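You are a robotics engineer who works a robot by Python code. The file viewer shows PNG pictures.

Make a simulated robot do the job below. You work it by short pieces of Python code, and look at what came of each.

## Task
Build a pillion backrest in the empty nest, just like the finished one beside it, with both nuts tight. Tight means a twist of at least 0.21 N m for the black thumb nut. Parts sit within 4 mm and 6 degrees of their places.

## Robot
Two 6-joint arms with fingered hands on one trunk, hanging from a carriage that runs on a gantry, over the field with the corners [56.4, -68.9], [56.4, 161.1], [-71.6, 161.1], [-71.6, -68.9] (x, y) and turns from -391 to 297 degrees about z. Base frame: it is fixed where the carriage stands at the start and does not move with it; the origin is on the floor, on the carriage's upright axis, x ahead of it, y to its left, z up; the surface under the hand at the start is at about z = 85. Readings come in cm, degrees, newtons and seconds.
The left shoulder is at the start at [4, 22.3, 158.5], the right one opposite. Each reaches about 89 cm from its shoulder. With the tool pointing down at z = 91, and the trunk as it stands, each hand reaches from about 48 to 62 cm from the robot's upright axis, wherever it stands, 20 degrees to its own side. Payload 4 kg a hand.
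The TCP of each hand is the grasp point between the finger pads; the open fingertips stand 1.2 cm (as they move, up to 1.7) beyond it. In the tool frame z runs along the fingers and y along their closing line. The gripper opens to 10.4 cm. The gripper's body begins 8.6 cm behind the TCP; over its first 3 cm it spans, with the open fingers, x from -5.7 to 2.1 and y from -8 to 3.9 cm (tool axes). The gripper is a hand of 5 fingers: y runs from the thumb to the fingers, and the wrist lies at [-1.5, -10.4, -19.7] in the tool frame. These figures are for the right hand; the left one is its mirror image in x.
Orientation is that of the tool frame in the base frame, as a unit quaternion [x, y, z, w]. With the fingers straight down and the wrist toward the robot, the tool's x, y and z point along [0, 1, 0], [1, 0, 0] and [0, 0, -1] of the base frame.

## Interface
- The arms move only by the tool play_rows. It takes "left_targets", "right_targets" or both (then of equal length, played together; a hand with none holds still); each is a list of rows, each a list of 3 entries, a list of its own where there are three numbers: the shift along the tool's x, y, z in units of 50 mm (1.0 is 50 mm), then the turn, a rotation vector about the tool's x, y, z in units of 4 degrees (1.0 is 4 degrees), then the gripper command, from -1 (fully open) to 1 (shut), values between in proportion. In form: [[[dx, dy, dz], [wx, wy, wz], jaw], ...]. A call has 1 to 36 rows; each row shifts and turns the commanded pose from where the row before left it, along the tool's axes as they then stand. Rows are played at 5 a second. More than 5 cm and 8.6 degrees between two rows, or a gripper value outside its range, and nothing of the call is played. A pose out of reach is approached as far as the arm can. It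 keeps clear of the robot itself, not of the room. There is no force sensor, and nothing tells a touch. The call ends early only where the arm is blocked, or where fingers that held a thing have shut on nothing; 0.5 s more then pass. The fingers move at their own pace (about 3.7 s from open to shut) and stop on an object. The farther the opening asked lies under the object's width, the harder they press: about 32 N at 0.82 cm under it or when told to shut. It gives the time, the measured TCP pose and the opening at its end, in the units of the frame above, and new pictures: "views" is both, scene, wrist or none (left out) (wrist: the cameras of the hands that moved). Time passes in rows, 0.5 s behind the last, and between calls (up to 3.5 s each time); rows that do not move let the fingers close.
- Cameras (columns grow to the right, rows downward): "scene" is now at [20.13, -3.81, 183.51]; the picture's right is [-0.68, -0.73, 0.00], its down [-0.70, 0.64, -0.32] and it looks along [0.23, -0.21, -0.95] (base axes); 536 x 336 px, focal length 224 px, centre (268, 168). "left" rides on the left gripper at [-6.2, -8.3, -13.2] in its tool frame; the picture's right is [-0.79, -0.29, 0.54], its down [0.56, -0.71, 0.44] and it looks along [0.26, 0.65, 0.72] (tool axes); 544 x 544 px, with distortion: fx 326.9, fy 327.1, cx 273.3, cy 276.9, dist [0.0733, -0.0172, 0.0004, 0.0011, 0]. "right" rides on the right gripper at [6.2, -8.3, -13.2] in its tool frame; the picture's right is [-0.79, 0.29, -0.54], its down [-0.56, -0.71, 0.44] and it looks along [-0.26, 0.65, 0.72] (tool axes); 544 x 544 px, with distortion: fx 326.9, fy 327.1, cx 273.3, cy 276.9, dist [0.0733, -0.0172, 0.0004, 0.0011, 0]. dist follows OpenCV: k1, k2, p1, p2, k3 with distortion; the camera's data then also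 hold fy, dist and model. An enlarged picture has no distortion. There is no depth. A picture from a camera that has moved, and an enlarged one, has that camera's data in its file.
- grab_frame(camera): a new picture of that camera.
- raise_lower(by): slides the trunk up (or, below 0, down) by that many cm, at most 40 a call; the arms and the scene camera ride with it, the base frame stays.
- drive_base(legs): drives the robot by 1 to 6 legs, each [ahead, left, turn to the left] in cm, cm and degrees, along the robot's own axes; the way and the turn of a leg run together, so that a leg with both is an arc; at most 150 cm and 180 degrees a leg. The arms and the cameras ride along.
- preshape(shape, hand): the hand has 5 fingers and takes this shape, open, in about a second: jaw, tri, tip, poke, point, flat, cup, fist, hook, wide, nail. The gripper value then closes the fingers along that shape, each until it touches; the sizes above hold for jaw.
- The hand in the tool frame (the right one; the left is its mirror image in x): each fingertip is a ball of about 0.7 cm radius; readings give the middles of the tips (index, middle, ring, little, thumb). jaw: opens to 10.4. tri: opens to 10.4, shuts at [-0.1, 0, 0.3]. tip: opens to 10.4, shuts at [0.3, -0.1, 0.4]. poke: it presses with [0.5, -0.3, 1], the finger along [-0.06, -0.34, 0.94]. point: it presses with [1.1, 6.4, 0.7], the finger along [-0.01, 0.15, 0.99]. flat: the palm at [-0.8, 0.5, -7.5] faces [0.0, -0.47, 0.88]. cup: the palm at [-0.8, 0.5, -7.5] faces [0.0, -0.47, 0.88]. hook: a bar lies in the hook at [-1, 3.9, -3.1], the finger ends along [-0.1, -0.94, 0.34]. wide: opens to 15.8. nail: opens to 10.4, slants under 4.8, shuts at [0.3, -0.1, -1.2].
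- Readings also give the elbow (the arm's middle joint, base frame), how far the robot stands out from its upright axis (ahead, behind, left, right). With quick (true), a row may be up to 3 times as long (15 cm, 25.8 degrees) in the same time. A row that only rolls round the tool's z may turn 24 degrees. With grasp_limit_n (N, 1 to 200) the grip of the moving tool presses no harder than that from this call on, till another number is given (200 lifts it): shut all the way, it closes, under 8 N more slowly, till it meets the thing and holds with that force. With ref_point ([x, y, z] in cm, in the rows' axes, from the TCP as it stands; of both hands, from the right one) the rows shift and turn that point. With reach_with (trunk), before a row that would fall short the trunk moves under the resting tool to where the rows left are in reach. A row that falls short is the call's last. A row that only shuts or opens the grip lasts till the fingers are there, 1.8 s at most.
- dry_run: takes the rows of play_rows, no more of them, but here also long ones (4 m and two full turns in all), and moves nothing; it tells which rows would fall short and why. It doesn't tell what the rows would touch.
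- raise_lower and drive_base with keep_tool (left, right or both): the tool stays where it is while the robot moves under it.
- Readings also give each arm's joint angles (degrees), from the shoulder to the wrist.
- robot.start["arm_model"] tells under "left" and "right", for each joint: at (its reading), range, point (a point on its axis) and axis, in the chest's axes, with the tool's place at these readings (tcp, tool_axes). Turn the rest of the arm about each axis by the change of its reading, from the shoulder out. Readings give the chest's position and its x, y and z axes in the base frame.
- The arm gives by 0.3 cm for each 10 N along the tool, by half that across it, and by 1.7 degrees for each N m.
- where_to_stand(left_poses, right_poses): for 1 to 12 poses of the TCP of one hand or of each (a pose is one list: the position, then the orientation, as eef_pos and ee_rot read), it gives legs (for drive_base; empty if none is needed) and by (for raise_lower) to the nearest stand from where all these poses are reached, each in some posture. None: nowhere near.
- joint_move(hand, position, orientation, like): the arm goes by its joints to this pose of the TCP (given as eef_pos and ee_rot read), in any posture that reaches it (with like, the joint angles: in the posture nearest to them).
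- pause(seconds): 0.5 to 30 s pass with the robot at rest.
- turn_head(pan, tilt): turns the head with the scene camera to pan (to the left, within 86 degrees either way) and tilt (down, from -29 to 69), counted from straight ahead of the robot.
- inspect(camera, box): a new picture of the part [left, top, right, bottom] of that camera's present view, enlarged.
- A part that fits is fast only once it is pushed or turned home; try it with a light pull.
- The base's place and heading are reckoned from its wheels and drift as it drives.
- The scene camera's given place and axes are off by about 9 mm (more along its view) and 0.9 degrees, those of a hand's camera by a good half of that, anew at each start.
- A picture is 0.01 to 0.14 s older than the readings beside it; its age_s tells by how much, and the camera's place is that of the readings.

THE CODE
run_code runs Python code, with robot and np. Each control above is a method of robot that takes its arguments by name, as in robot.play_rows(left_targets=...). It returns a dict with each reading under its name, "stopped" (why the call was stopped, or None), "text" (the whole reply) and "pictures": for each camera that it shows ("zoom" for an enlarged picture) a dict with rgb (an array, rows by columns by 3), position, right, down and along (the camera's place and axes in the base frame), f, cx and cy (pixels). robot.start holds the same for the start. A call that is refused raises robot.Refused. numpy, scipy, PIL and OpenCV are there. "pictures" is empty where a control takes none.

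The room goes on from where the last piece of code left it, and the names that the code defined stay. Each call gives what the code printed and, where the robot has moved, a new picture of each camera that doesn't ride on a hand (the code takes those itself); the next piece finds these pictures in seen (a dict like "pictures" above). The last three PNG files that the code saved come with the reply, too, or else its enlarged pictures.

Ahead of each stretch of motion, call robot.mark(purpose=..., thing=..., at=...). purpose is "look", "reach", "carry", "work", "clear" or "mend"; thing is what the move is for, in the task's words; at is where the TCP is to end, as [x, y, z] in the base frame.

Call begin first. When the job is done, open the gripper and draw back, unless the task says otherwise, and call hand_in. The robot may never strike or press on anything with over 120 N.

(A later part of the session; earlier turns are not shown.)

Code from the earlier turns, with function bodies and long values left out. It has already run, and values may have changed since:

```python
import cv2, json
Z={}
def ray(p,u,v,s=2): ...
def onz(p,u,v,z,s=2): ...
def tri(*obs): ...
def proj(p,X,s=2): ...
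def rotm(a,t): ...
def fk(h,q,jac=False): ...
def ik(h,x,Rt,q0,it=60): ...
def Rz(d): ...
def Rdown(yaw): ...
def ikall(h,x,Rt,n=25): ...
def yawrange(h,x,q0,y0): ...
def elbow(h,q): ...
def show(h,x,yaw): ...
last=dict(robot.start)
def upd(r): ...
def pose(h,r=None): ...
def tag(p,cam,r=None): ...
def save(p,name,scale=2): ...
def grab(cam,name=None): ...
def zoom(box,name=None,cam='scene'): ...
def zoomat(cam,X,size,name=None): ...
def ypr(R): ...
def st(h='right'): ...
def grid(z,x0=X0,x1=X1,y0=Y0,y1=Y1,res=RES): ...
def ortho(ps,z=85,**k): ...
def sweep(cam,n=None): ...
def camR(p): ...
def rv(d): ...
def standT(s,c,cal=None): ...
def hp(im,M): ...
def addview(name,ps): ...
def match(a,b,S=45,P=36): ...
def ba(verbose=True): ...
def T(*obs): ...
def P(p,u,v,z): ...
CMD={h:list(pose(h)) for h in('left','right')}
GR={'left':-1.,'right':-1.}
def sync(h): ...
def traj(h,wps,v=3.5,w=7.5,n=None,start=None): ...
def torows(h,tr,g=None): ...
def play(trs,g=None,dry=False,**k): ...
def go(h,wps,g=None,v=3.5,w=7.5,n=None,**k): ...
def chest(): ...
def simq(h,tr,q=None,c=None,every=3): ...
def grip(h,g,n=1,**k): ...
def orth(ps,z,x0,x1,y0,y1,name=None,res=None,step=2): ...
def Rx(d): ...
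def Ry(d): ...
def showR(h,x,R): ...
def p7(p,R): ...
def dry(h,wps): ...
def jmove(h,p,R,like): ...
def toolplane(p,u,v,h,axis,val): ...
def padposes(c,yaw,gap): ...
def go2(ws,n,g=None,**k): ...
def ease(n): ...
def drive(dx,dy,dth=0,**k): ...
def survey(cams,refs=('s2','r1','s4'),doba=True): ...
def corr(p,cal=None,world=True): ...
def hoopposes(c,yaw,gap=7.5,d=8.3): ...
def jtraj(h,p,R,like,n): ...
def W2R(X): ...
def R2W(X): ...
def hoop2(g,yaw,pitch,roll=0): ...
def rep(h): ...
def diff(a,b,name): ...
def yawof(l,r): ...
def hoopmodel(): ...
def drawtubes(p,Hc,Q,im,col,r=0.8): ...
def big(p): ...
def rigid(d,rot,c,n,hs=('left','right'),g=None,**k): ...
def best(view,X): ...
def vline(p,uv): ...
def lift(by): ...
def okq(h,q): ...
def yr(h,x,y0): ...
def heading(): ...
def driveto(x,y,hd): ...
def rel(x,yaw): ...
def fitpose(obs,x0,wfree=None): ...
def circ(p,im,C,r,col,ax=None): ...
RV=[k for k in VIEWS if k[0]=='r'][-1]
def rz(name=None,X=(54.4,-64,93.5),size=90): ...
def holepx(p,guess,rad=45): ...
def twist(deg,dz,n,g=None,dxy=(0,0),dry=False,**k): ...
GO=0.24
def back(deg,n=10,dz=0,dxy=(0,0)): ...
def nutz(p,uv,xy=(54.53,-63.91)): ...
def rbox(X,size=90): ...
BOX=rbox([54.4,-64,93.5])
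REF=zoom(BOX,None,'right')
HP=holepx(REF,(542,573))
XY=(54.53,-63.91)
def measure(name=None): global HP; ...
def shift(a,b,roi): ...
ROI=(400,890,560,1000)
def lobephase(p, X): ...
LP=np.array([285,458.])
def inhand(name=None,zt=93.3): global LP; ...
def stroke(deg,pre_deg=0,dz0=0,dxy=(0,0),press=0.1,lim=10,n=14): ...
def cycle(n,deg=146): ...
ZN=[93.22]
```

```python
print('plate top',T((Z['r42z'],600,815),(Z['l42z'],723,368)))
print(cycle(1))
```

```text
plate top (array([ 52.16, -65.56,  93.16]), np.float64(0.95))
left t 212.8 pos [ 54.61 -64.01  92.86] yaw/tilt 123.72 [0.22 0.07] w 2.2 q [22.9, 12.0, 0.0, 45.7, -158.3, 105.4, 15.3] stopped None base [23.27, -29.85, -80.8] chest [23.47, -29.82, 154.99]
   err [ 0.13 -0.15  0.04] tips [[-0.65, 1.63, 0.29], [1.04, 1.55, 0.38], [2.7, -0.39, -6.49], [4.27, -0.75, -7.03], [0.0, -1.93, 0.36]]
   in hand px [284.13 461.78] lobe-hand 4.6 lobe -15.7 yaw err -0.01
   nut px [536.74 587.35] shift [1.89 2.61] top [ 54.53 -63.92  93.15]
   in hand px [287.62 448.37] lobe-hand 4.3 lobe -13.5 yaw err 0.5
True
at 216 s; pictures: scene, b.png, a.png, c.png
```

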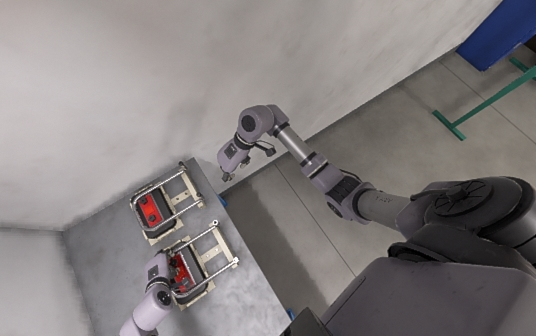

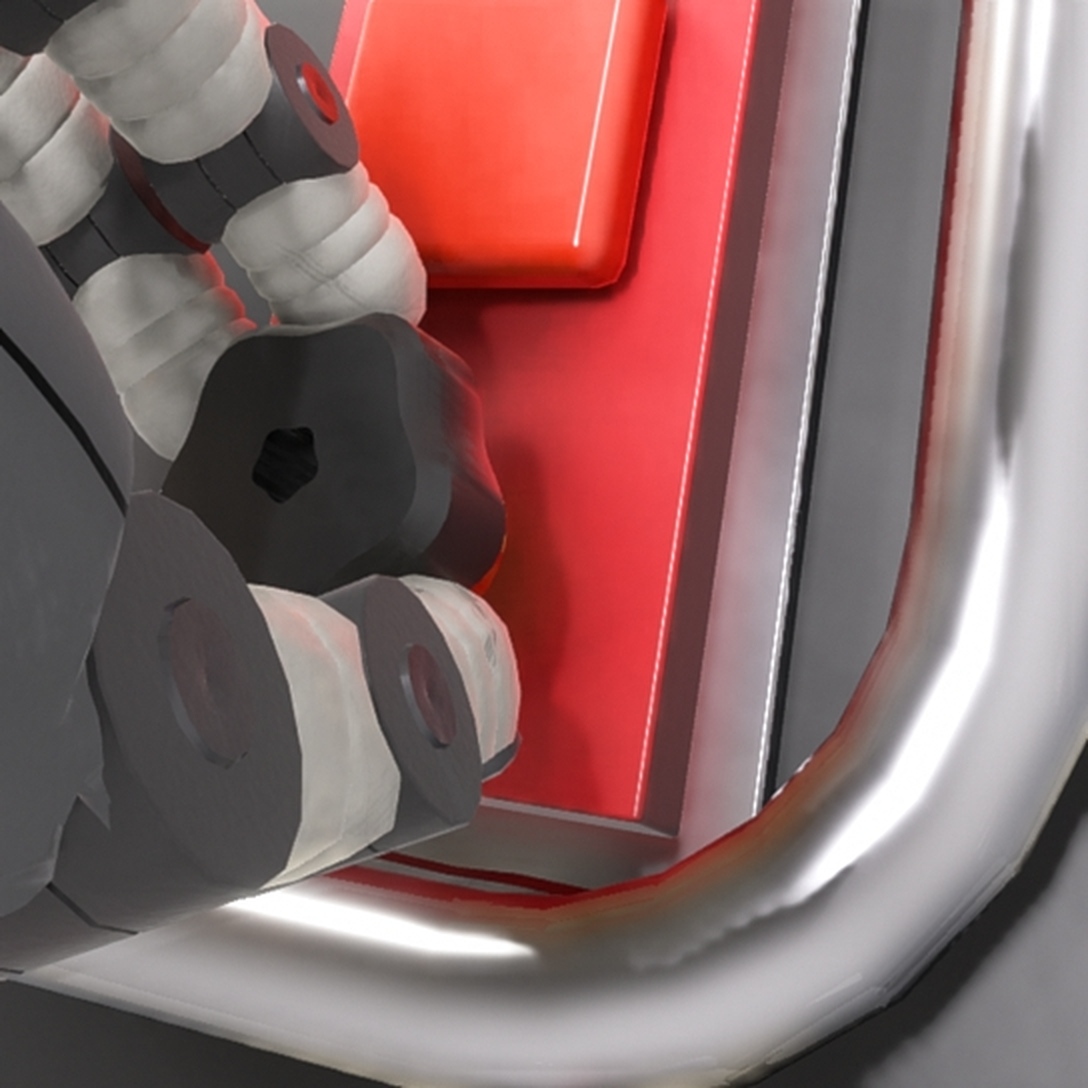

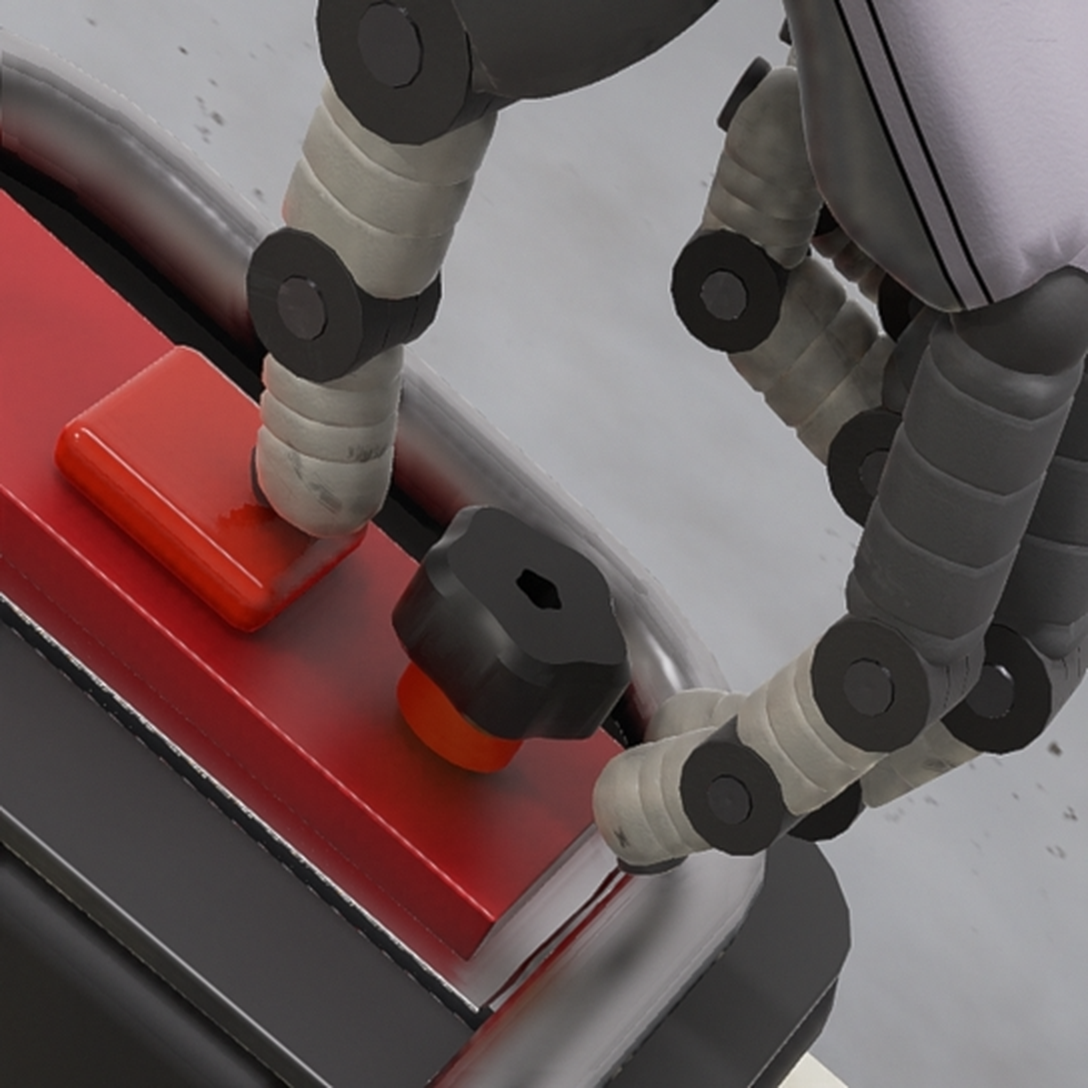

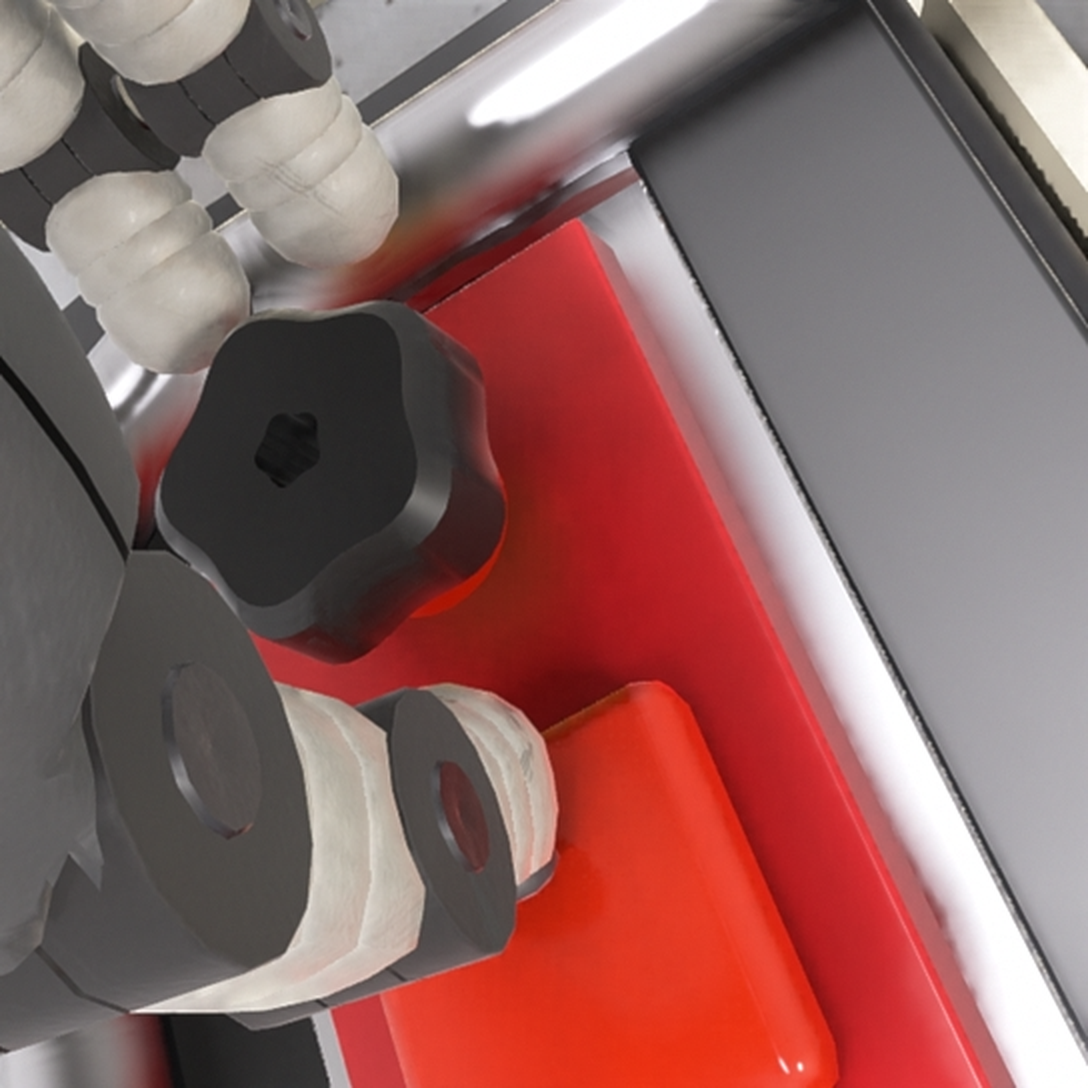

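```python
def partial(lim=16,steps=(49,49,48),thr=9):
    done=0
    for i,d in enumerate(steps):
        if i==0: stroke(-d,press=0.06,lim=lim,n=6)
        else: twist(-d,0,6)
        done+=d;rep('left');lag=inhand('b',ZN[0])
        if abs(lag)>thr or last['stopped']: return done,False
    return done,True
done,free=partial();print(done,free)
if free: back(done,dz=0.03);measure('a');inhand('c',ZN[0]);ZN[0]-=0.04
else: zoom(BOX,'a','right')
```

```text
left t 219.8 pos [ 54.58 -64.02  92.98] yaw/tilt -139.18 [-0.05 -0.1 ] w 2.07 q [-4.0, 21.3, 0.0, 71.1, -117.0, 58.0, 95.9] stopped None base [23.27, -29.85, -80.8] chest [23.46, -29.81, 154.99]
   err [ 0.1  -0.16  0.16] tips [[-0.76, 1.78, 0.44], [1.05, 1.75, 0.37], [2.71, -0.47, -6.55], [4.32, -0.69, -7.13], [0.02, -1.7, 0.32]]
   in hand px [286.79 445.75] lobe-hand 5.1 lobe 9.9 yaw err 0.09
left t 221.3 pos [ 54.57 -64.05  92.98] yaw/tilt 171.97 [-0.33 -0.14] w 1.99 q [12.0, 18.6, 0.0, 54.3, -128.5, 88.0, 54.5] stopped None base [23.27, -29.85, -80.8] chest [23.47, -29.83, 154.99]
   err [ 0.09 -0.19  0.16] tips [[-0.76, 1.78, 0.44], [1.02, 1.58, 0.33], [2.71, -0.47, -6.55], [4.32, -0.69, -7.13], [-0.04, -1.8, 0.29]]
   in hand px [292.84 449.93] lobe-hand 6.4 lobe 34.4 yaw err 0.24
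left t 222.8 pos [ 54.59 -64.06  92.97] yaw/tilt 123.72 [0.19 0.18] w 2.03 q [22.9, 12.0, 0.0, 45.6, -158.4, 105.4, 15.3] stopped None base [23.27, -29.85, -80.8] chest [23.45, -29.84, 154.99]
   err [ 0.11 -0.2   0.15] tips [[-0.76, 1.78, 0.44], [0.97, 1.7, 0.28], [2.71, -0.47, -6.55], [4.32, -0.69, -7.13], [0.03, -1.71, 0.29]]
   in hand px [289.4 445.3] lobe-hand 2.9 lobe -17.4 yaw err -0.01
146 True
   nut px [532.46 588.39] shift [-0.6  0.4] top [ 54.53 -63.89  93.1 ]
   in hand px [288.21 465.03] lobe-hand 3.5 lobe -14.7 yaw err 0.04
at 226 s; pictures: scene, b.png, a.png, c.png
```

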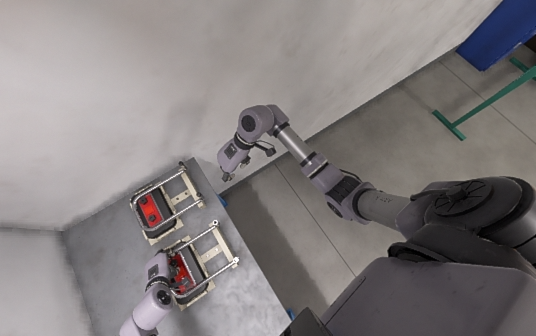

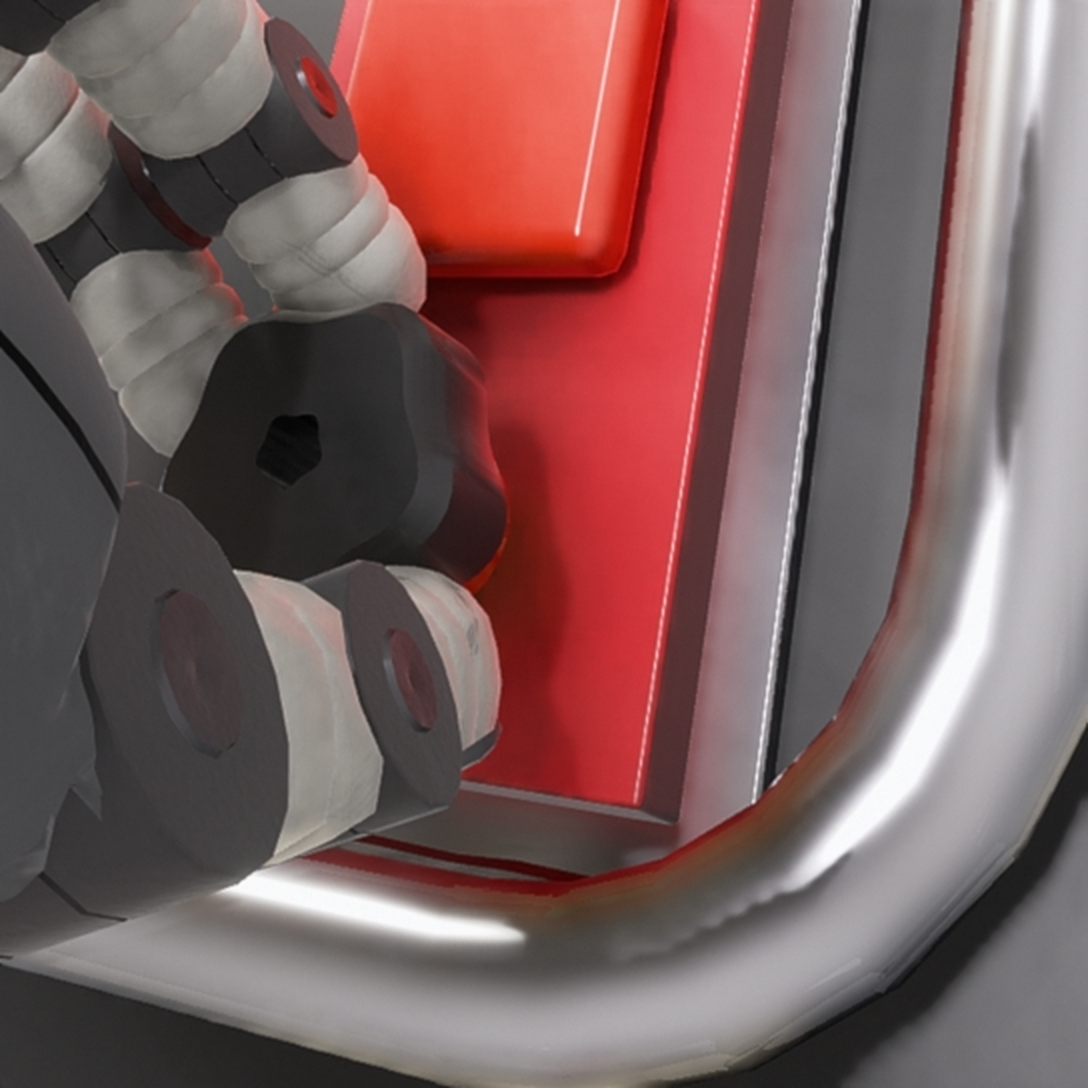

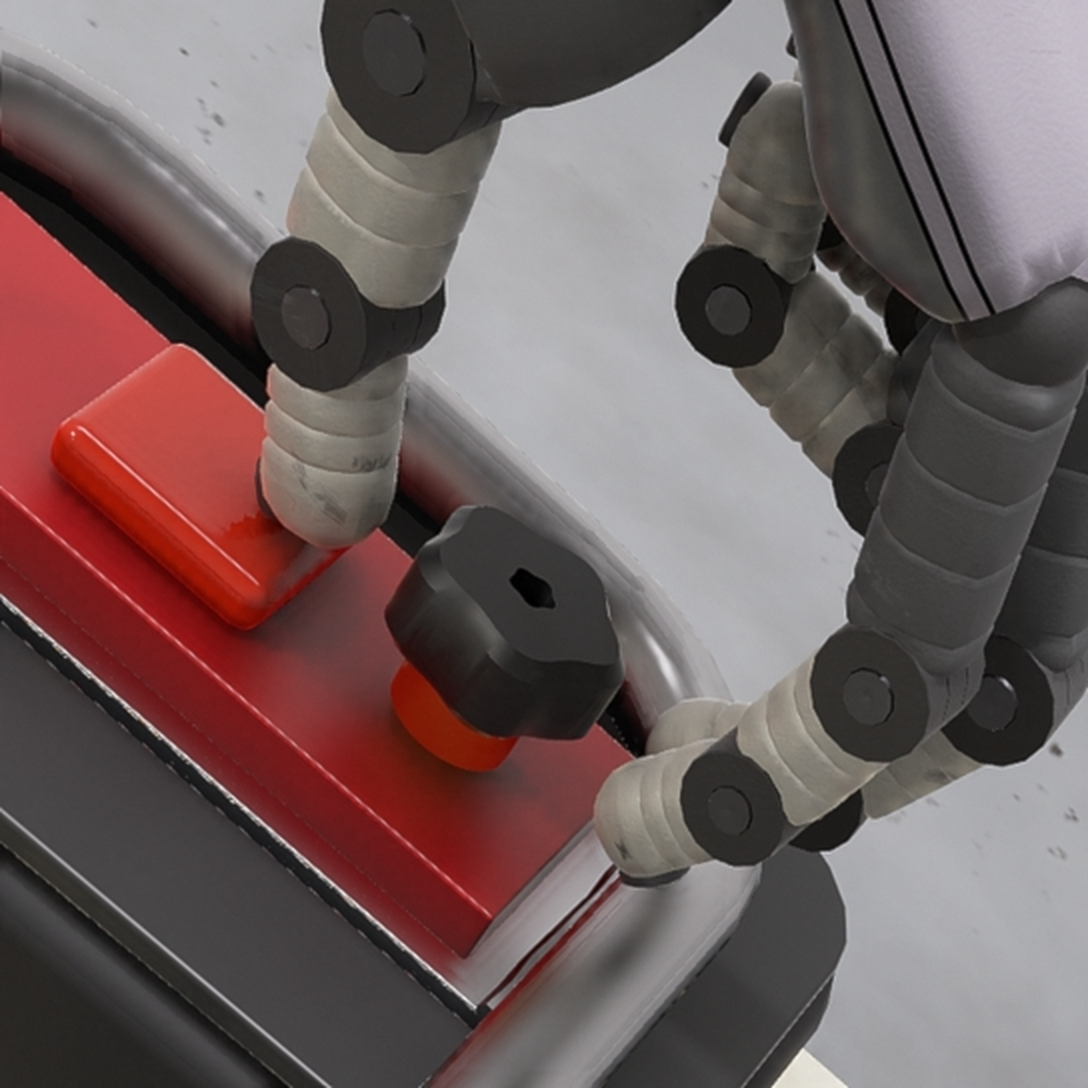

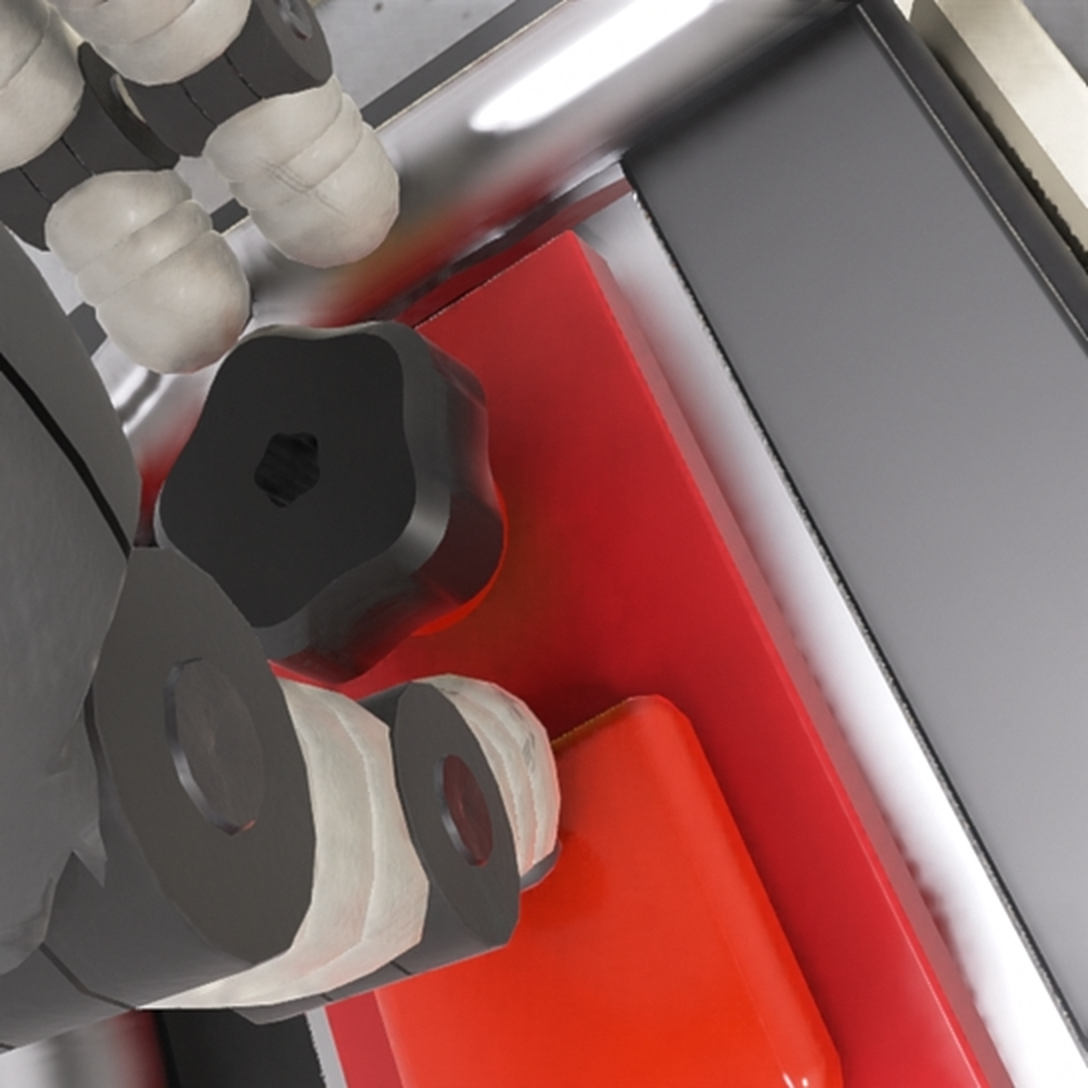

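```python
print('plate top',T((Z['r42z'],452,969),(Z['l42z'],723,368)))
print('finished nut',T((Z['r10'],852,196),(Z['r12'],769,270),(Z['l35'],84,1033),(Z['ra'],605,267),(Z['fin'],742,95)))
done,free=partial(steps=(73,73));print(done,free)
if free: back(done,dz=0.03);measure('a');inhand('c',ZN[0]);ZN[0]-=0.04
else: zoom(BOX,'a','right')
```

```text
plate top (array([ 52.08, -65.92,  90.81]), np.float64(0.03))
finished nut (array([ 54.61, -82.87,  93.15]), np.float64(0.09))
left t 229.7 pos [ 54.54 -63.9   92.86] yaw/tilt -162.91 [-0.07 -0.09] w 1.93 q [3.9, 20.6, 0.0, 62.6, -119.2, 73.8, 75.0] stopped None base [23.27, -29.85, -80.8] chest [23.43, -29.8, 154.99]
   err [ 0.06 -0.04  0.07] tips [[-0.68, 1.7, 0.42], [1.02, 1.44, 0.36], [2.68, -0.49, -6.62], [4.28, -0.66, -7.0], [-0.07, -1.91, 0.32]]
   in hand px [298.96 458.52] lobe-hand 6.8 lobe -12.1 yaw err 0.36
left t 231.2 pos [ 54.56 -63.86  92.84] yaw/tilt 123.72 [0.08 0.14] w 1.97 q [22.7, 11.9, 0.0, 46.0, -158.3, 105.4, 15.4] stopped None base [23.27, -29.85, -80.8] chest [23.46, -29.81, 154.99]
   err [ 0.08 -0.    0.05] tips [[-0.68, 1.7, 0.42], [1.02, 1.44, 0.36], [2.68, -0.49, -6.62], [4.28, -0.66, -7.0], [-0.07, -1.91, 0.32]]
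   in hand px [296.26 450.64] lobe-hand 2.6 lobe -17.7 yaw err -0.01
146 True
   nut px [528.6  588.78] shift [-20  11] top [ 54.52 -63.85  93.06]
   in hand px [360.42 415.26] lobe-hand -16.2 lobe -35.1 yaw err -0.65
at 235 s; pictures: scene, b.png, a.png, c.png
```

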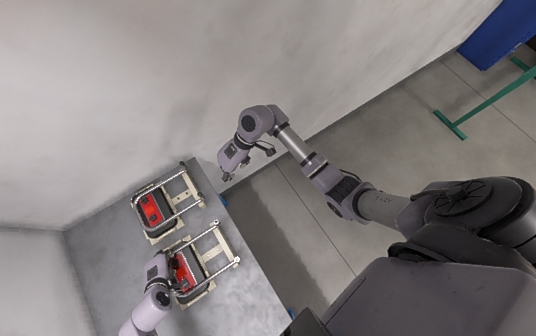

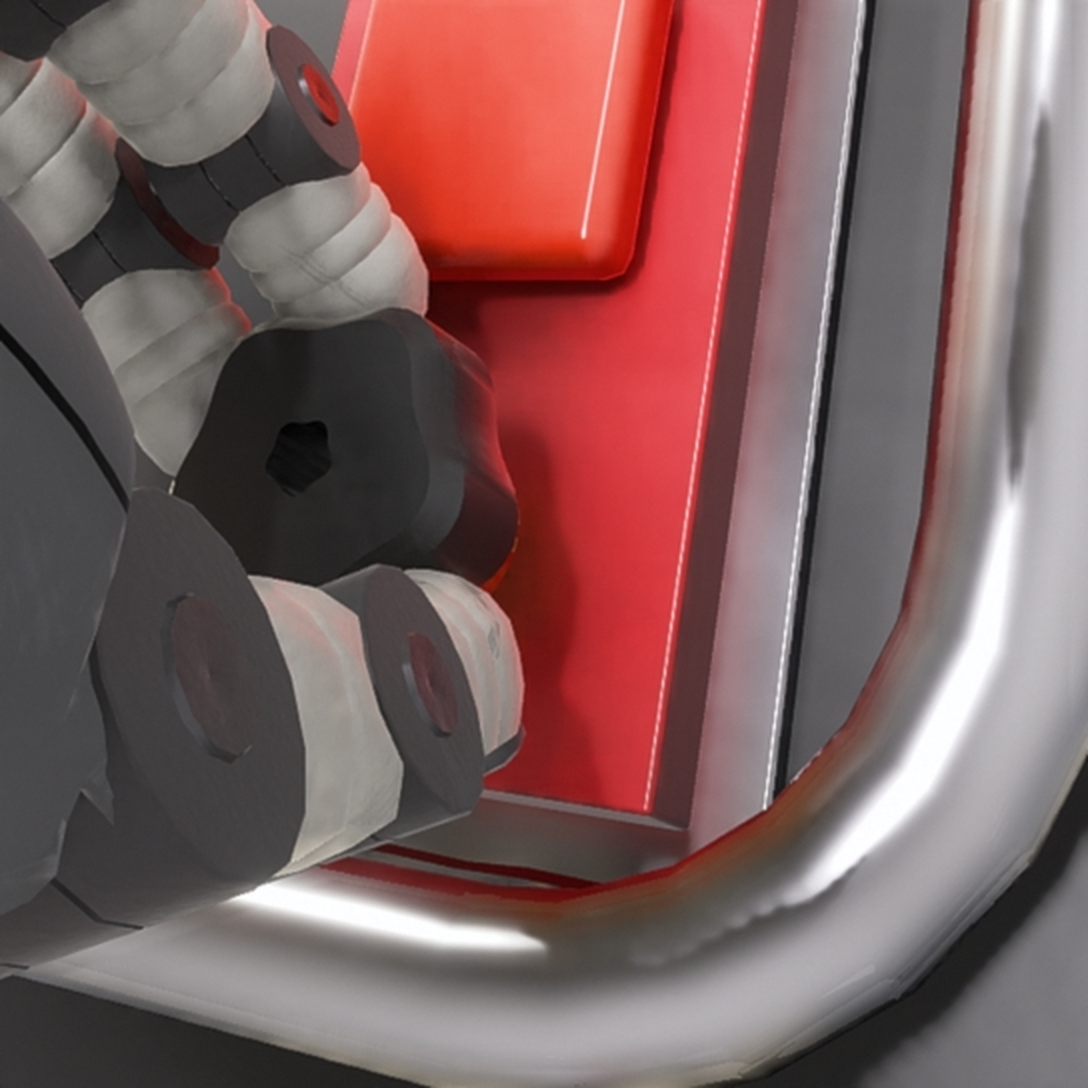

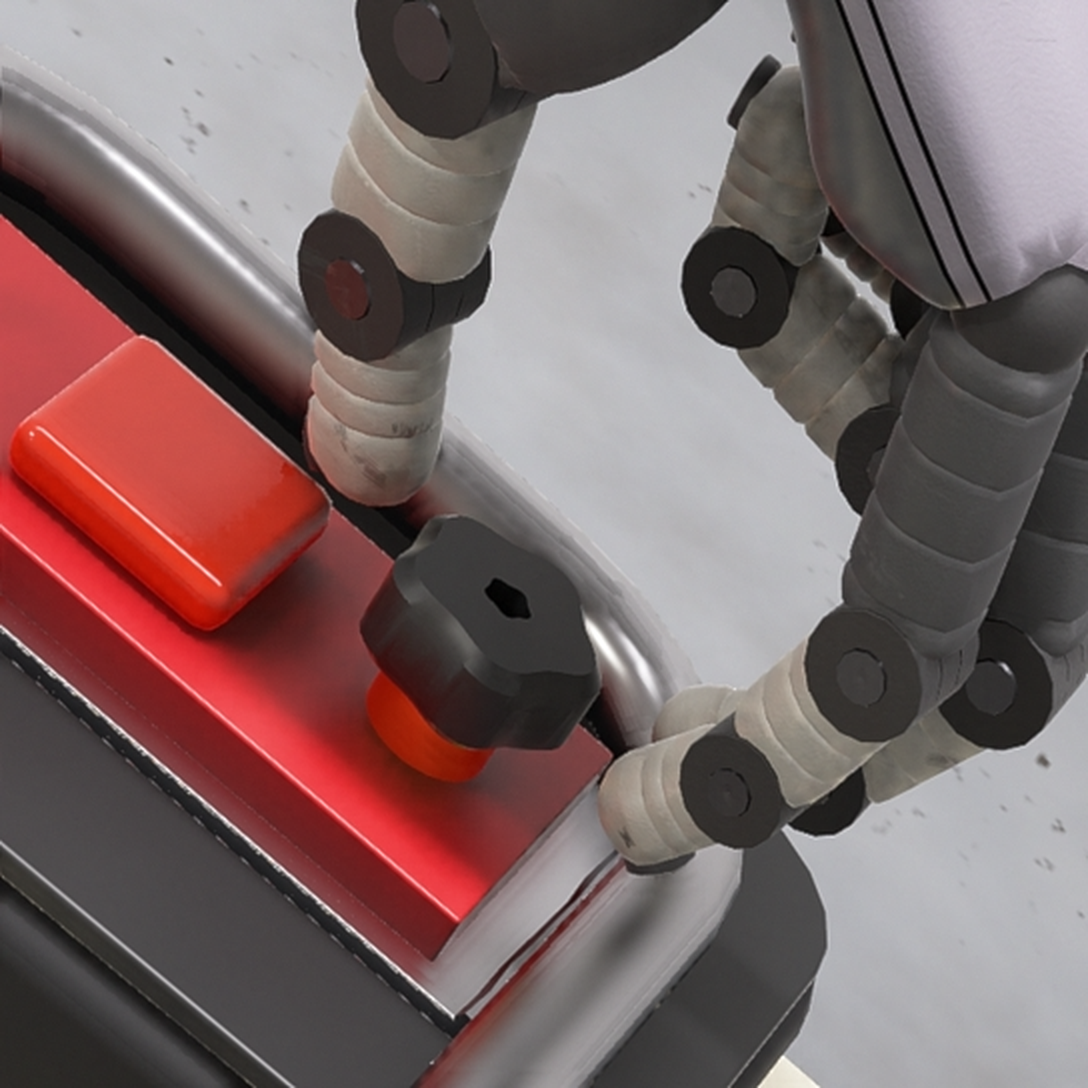

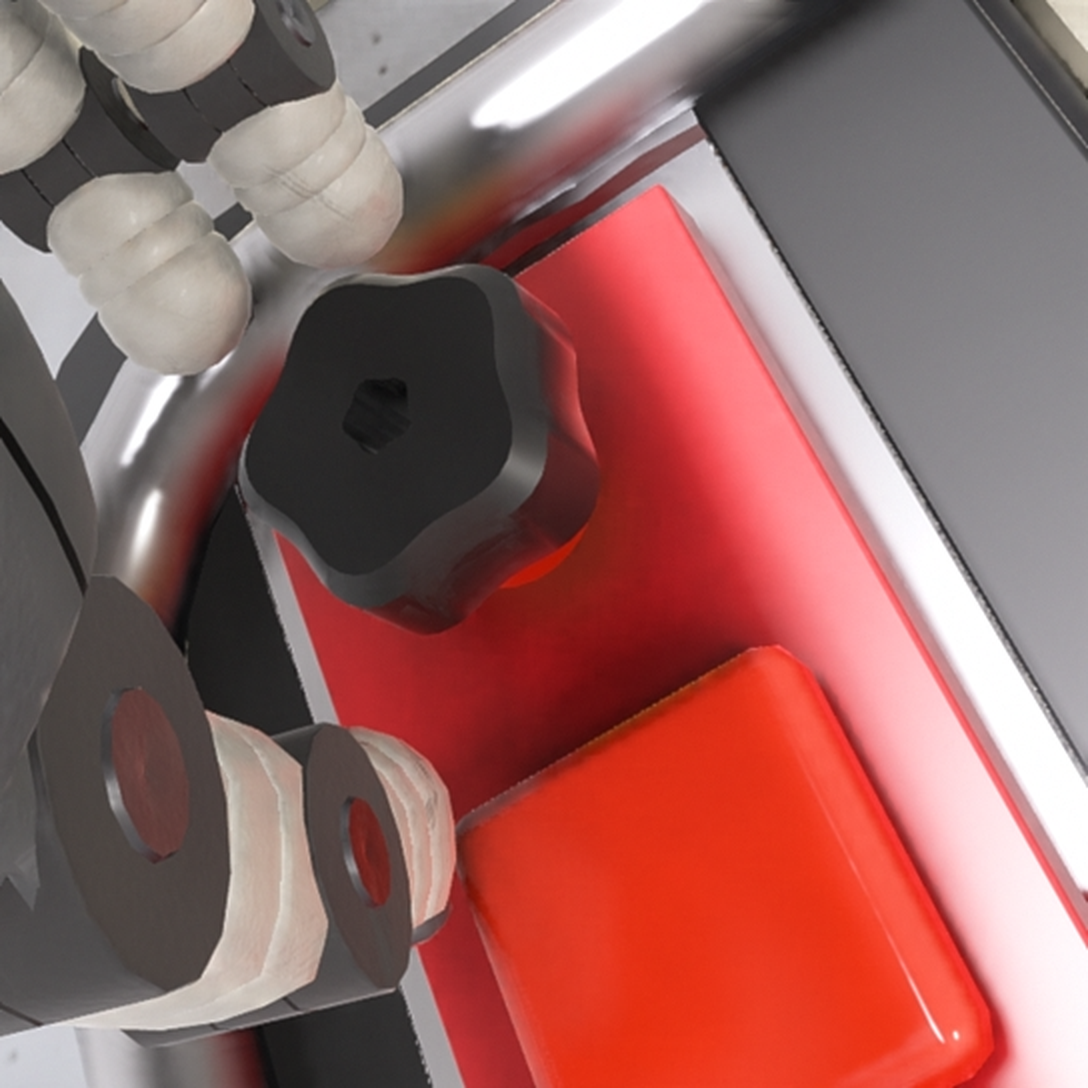

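```python
rep('left')
print(CMD['left'], GR)
print(LP,HP,XY,BOX,ROI,ZN)
pl=grab('left','l_now'); pr=grab('right','r_now')
```

```text
left t 234.9 pos [ 55.2  -63.95  92.93] yaw/tilt -90.92 [-0.12 -0.8 ] w 3.69 q [-13.8, 19.2, 0.0, 87.9, -151.2, 37.9, 163.7] stopped None base [23.28, -29.85, -80.8] chest [23.62, -29.9, 154.92]
   err [ 0.72 -0.09  0.11] tips [[-0.78, 2.74, 0.44], [0.91, 2.7, 0.39], [2.6, -0.69, -5.55], [4.17, -1.03, -6.2], [0.86, -2.7, 0.29]]
[array([ 54.48, -63.86,  92.82]), array([[ 1., -0.,  0.],
       [-0., -1.,  0.],
       [ 0.,  0., -1.]])] {'left': 0.24, 'right': 0.48}
[360.42 415.26] [508.6  599.78] (54.53, -63.91) [199, 84, 289, 174] (400, 890, 560, 1000) [93.01999999999997]
at 235 s; pictures: l_now.png, r_now.png
```

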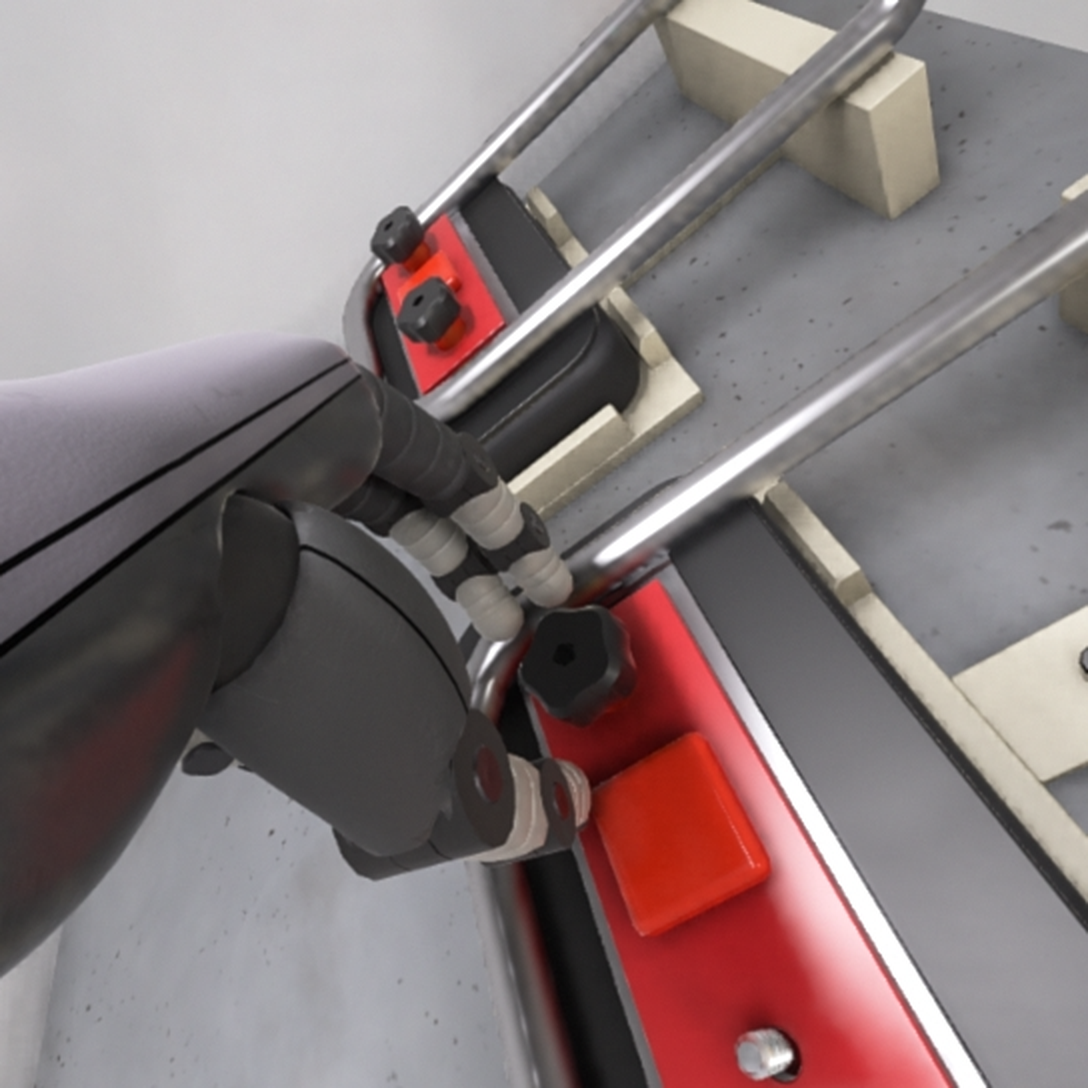

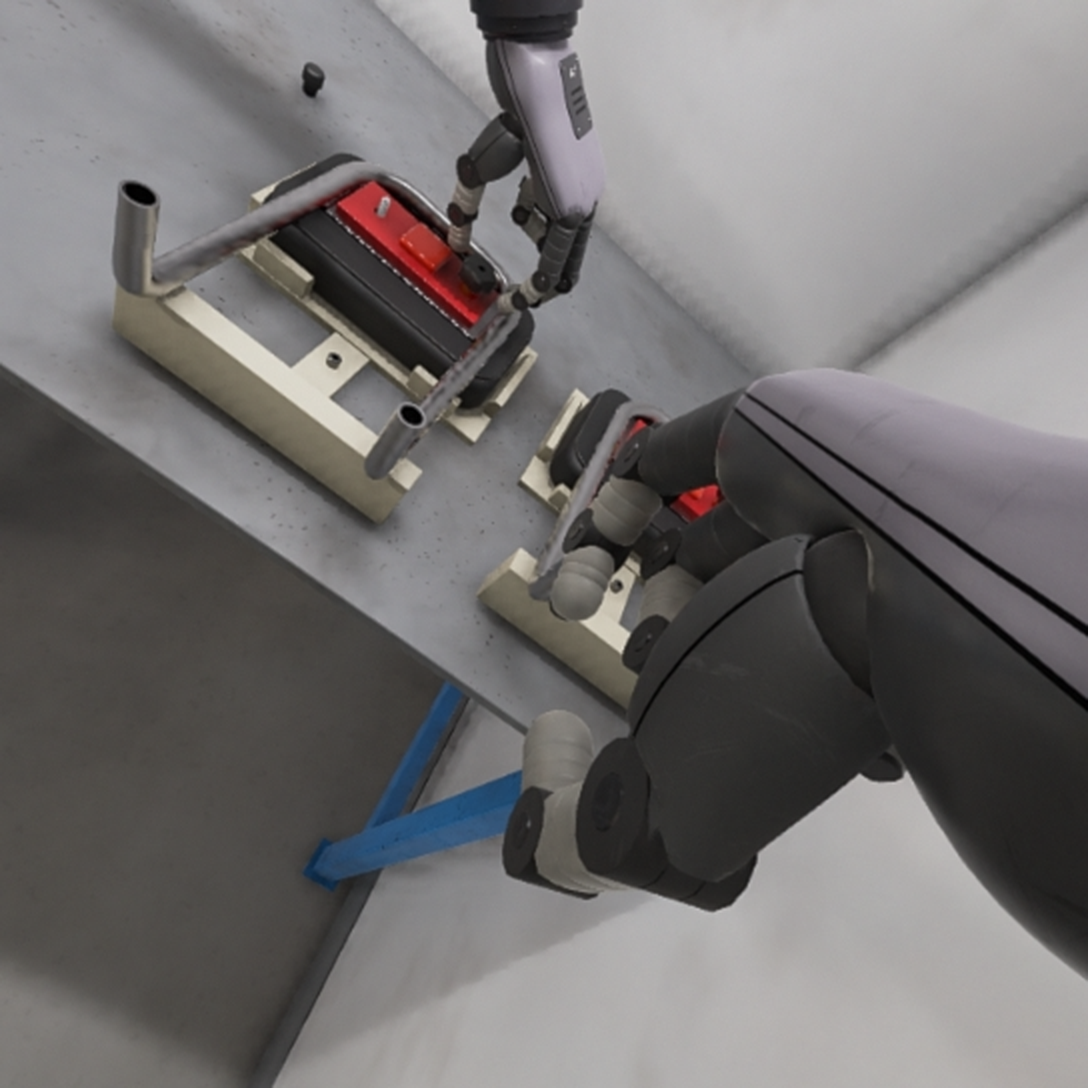

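```python
robot.mark(purpose='mend',thing='black thumb nut',at=[54.5,-63.9,93.2])
p,R=CMD['left']
tr=[(p+d,R) for d in ([0.6,0,0.1],[1.2,0,0.25],[1.3,0,0.55],[0.9,0,0.65],[0.3,0,0.55],[0,0,0.42])]
play({'left':tr},GO);rep('left')
pl=grab('left','l_now'); pr=zoom(BOX,'r_now','right')
print(shift(REF,pr,ROI))
```

```text
left t 236.4 pos [ 54.46 -63.99  93.29] yaw/tilt -90.0 [ 0.   -0.11] w 3.85 q [-14.1, 18.8, 0.0, 89.4, -152.4, 39.2, 165.7] stopped None base [23.26, -29.85, -80.8] chest [23.55, -29.78, 154.98]
   err [-0.02 -0.13  0.05] tips [[-0.78, 2.74, 0.44], [0.91, 2.7, 0.39], [2.6, -0.69, -5.55], [4.17, -1.03, -6.2], [-0.05, -2.82, 0.32]]
[-7.88 -1.9 ]
at 236 s; pictures: scene, l_now.png, r_now.png
```

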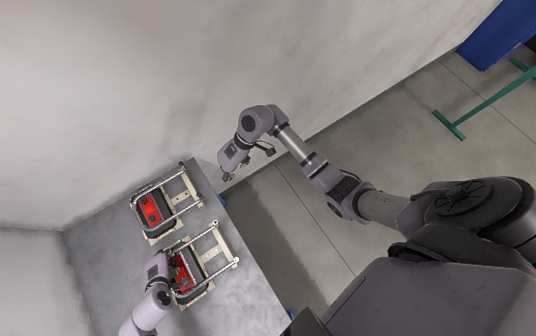

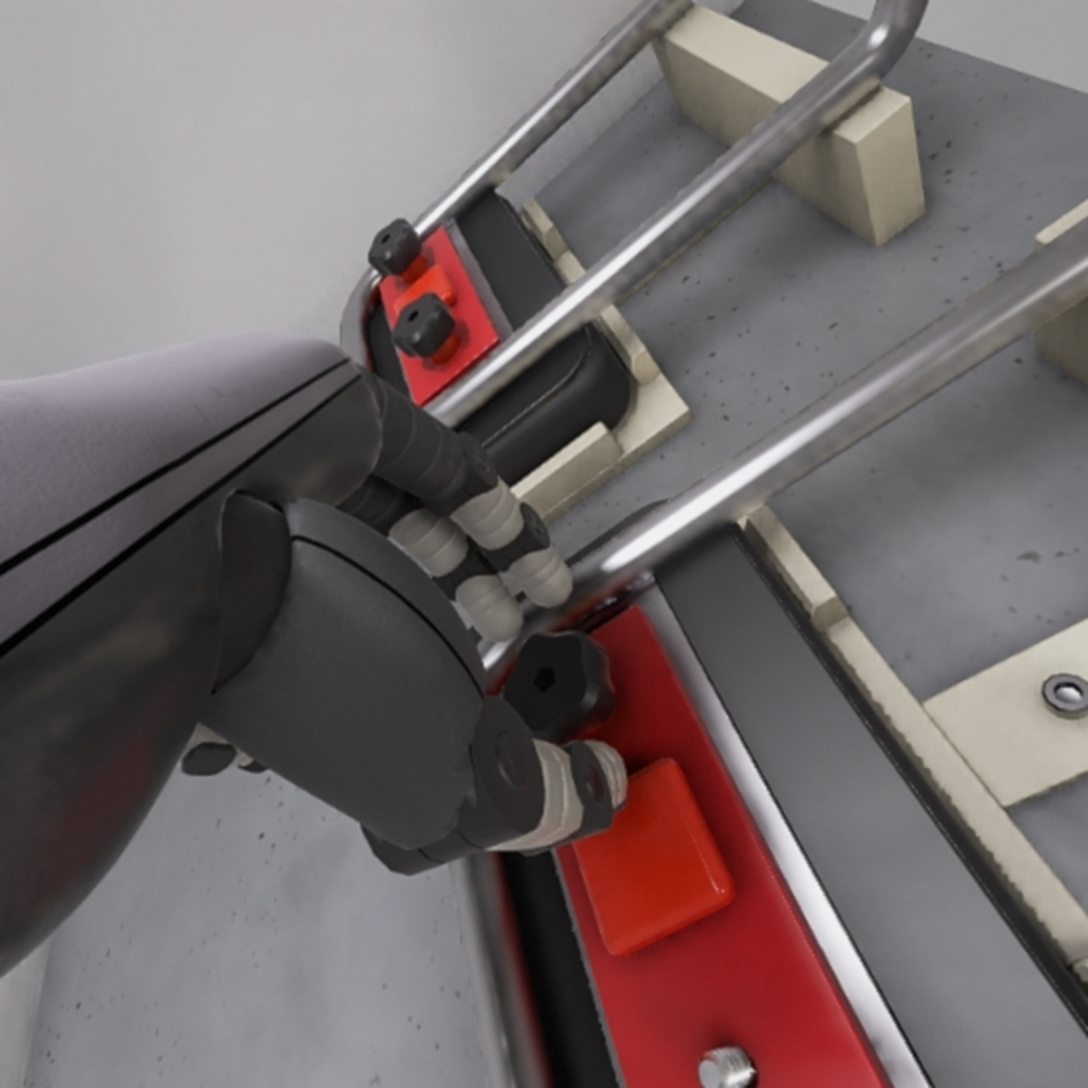

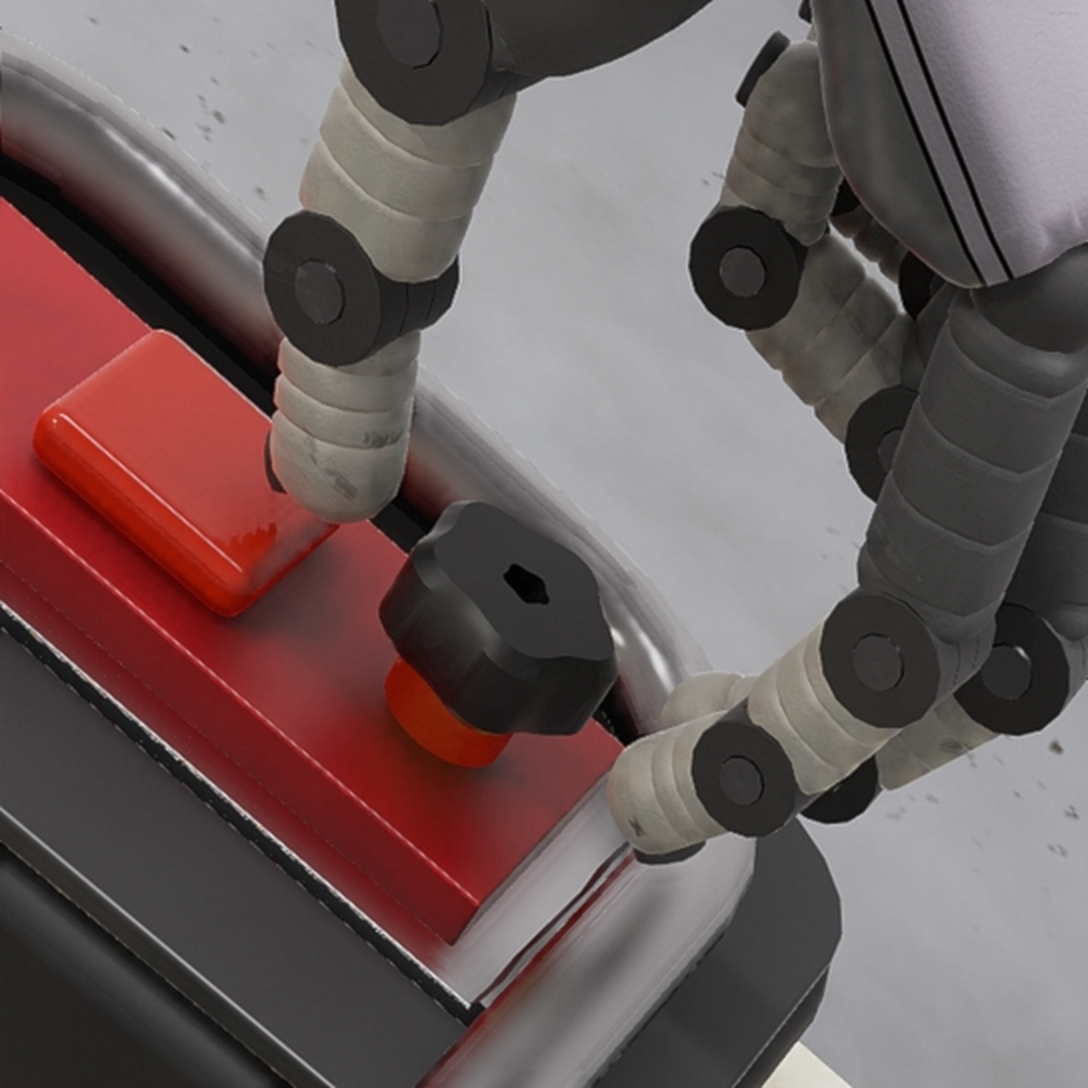

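```python
HP=holepx(pr,(525,583),40)
pz=zoom([220,260,400,440],'b','left')
u=(545/2-220)*1088/180; v=(679/2-260)*1088/180
LP=holepx(pz,(u,v),75);print(LP,HP)
print(T((pz,*LP),(pr,*HP)))
print(P(pz,*LP,93.05), nutz(REF,HP-shift(REF,pr,ROI),XY))
inhand(None,93.05)
print(pose('left')[0])
zoomat('scene',[50,-60,90],90,'s_now')
```

```text
[318.52 484.46] [526.07 584.74]
(array([ 54.41, -63.76,  93.28]), np.float64(0.0))
[ 54.51 -63.9   93.05] [ 54.53 -63.89  93.13]
   in hand px [318.42 484.27] lobe-hand 3.5 lobe -14.5 yaw err 0.27
[ 54.46 -63.99  93.29]
at 236 s; pictures: b.png, s_now.png
```

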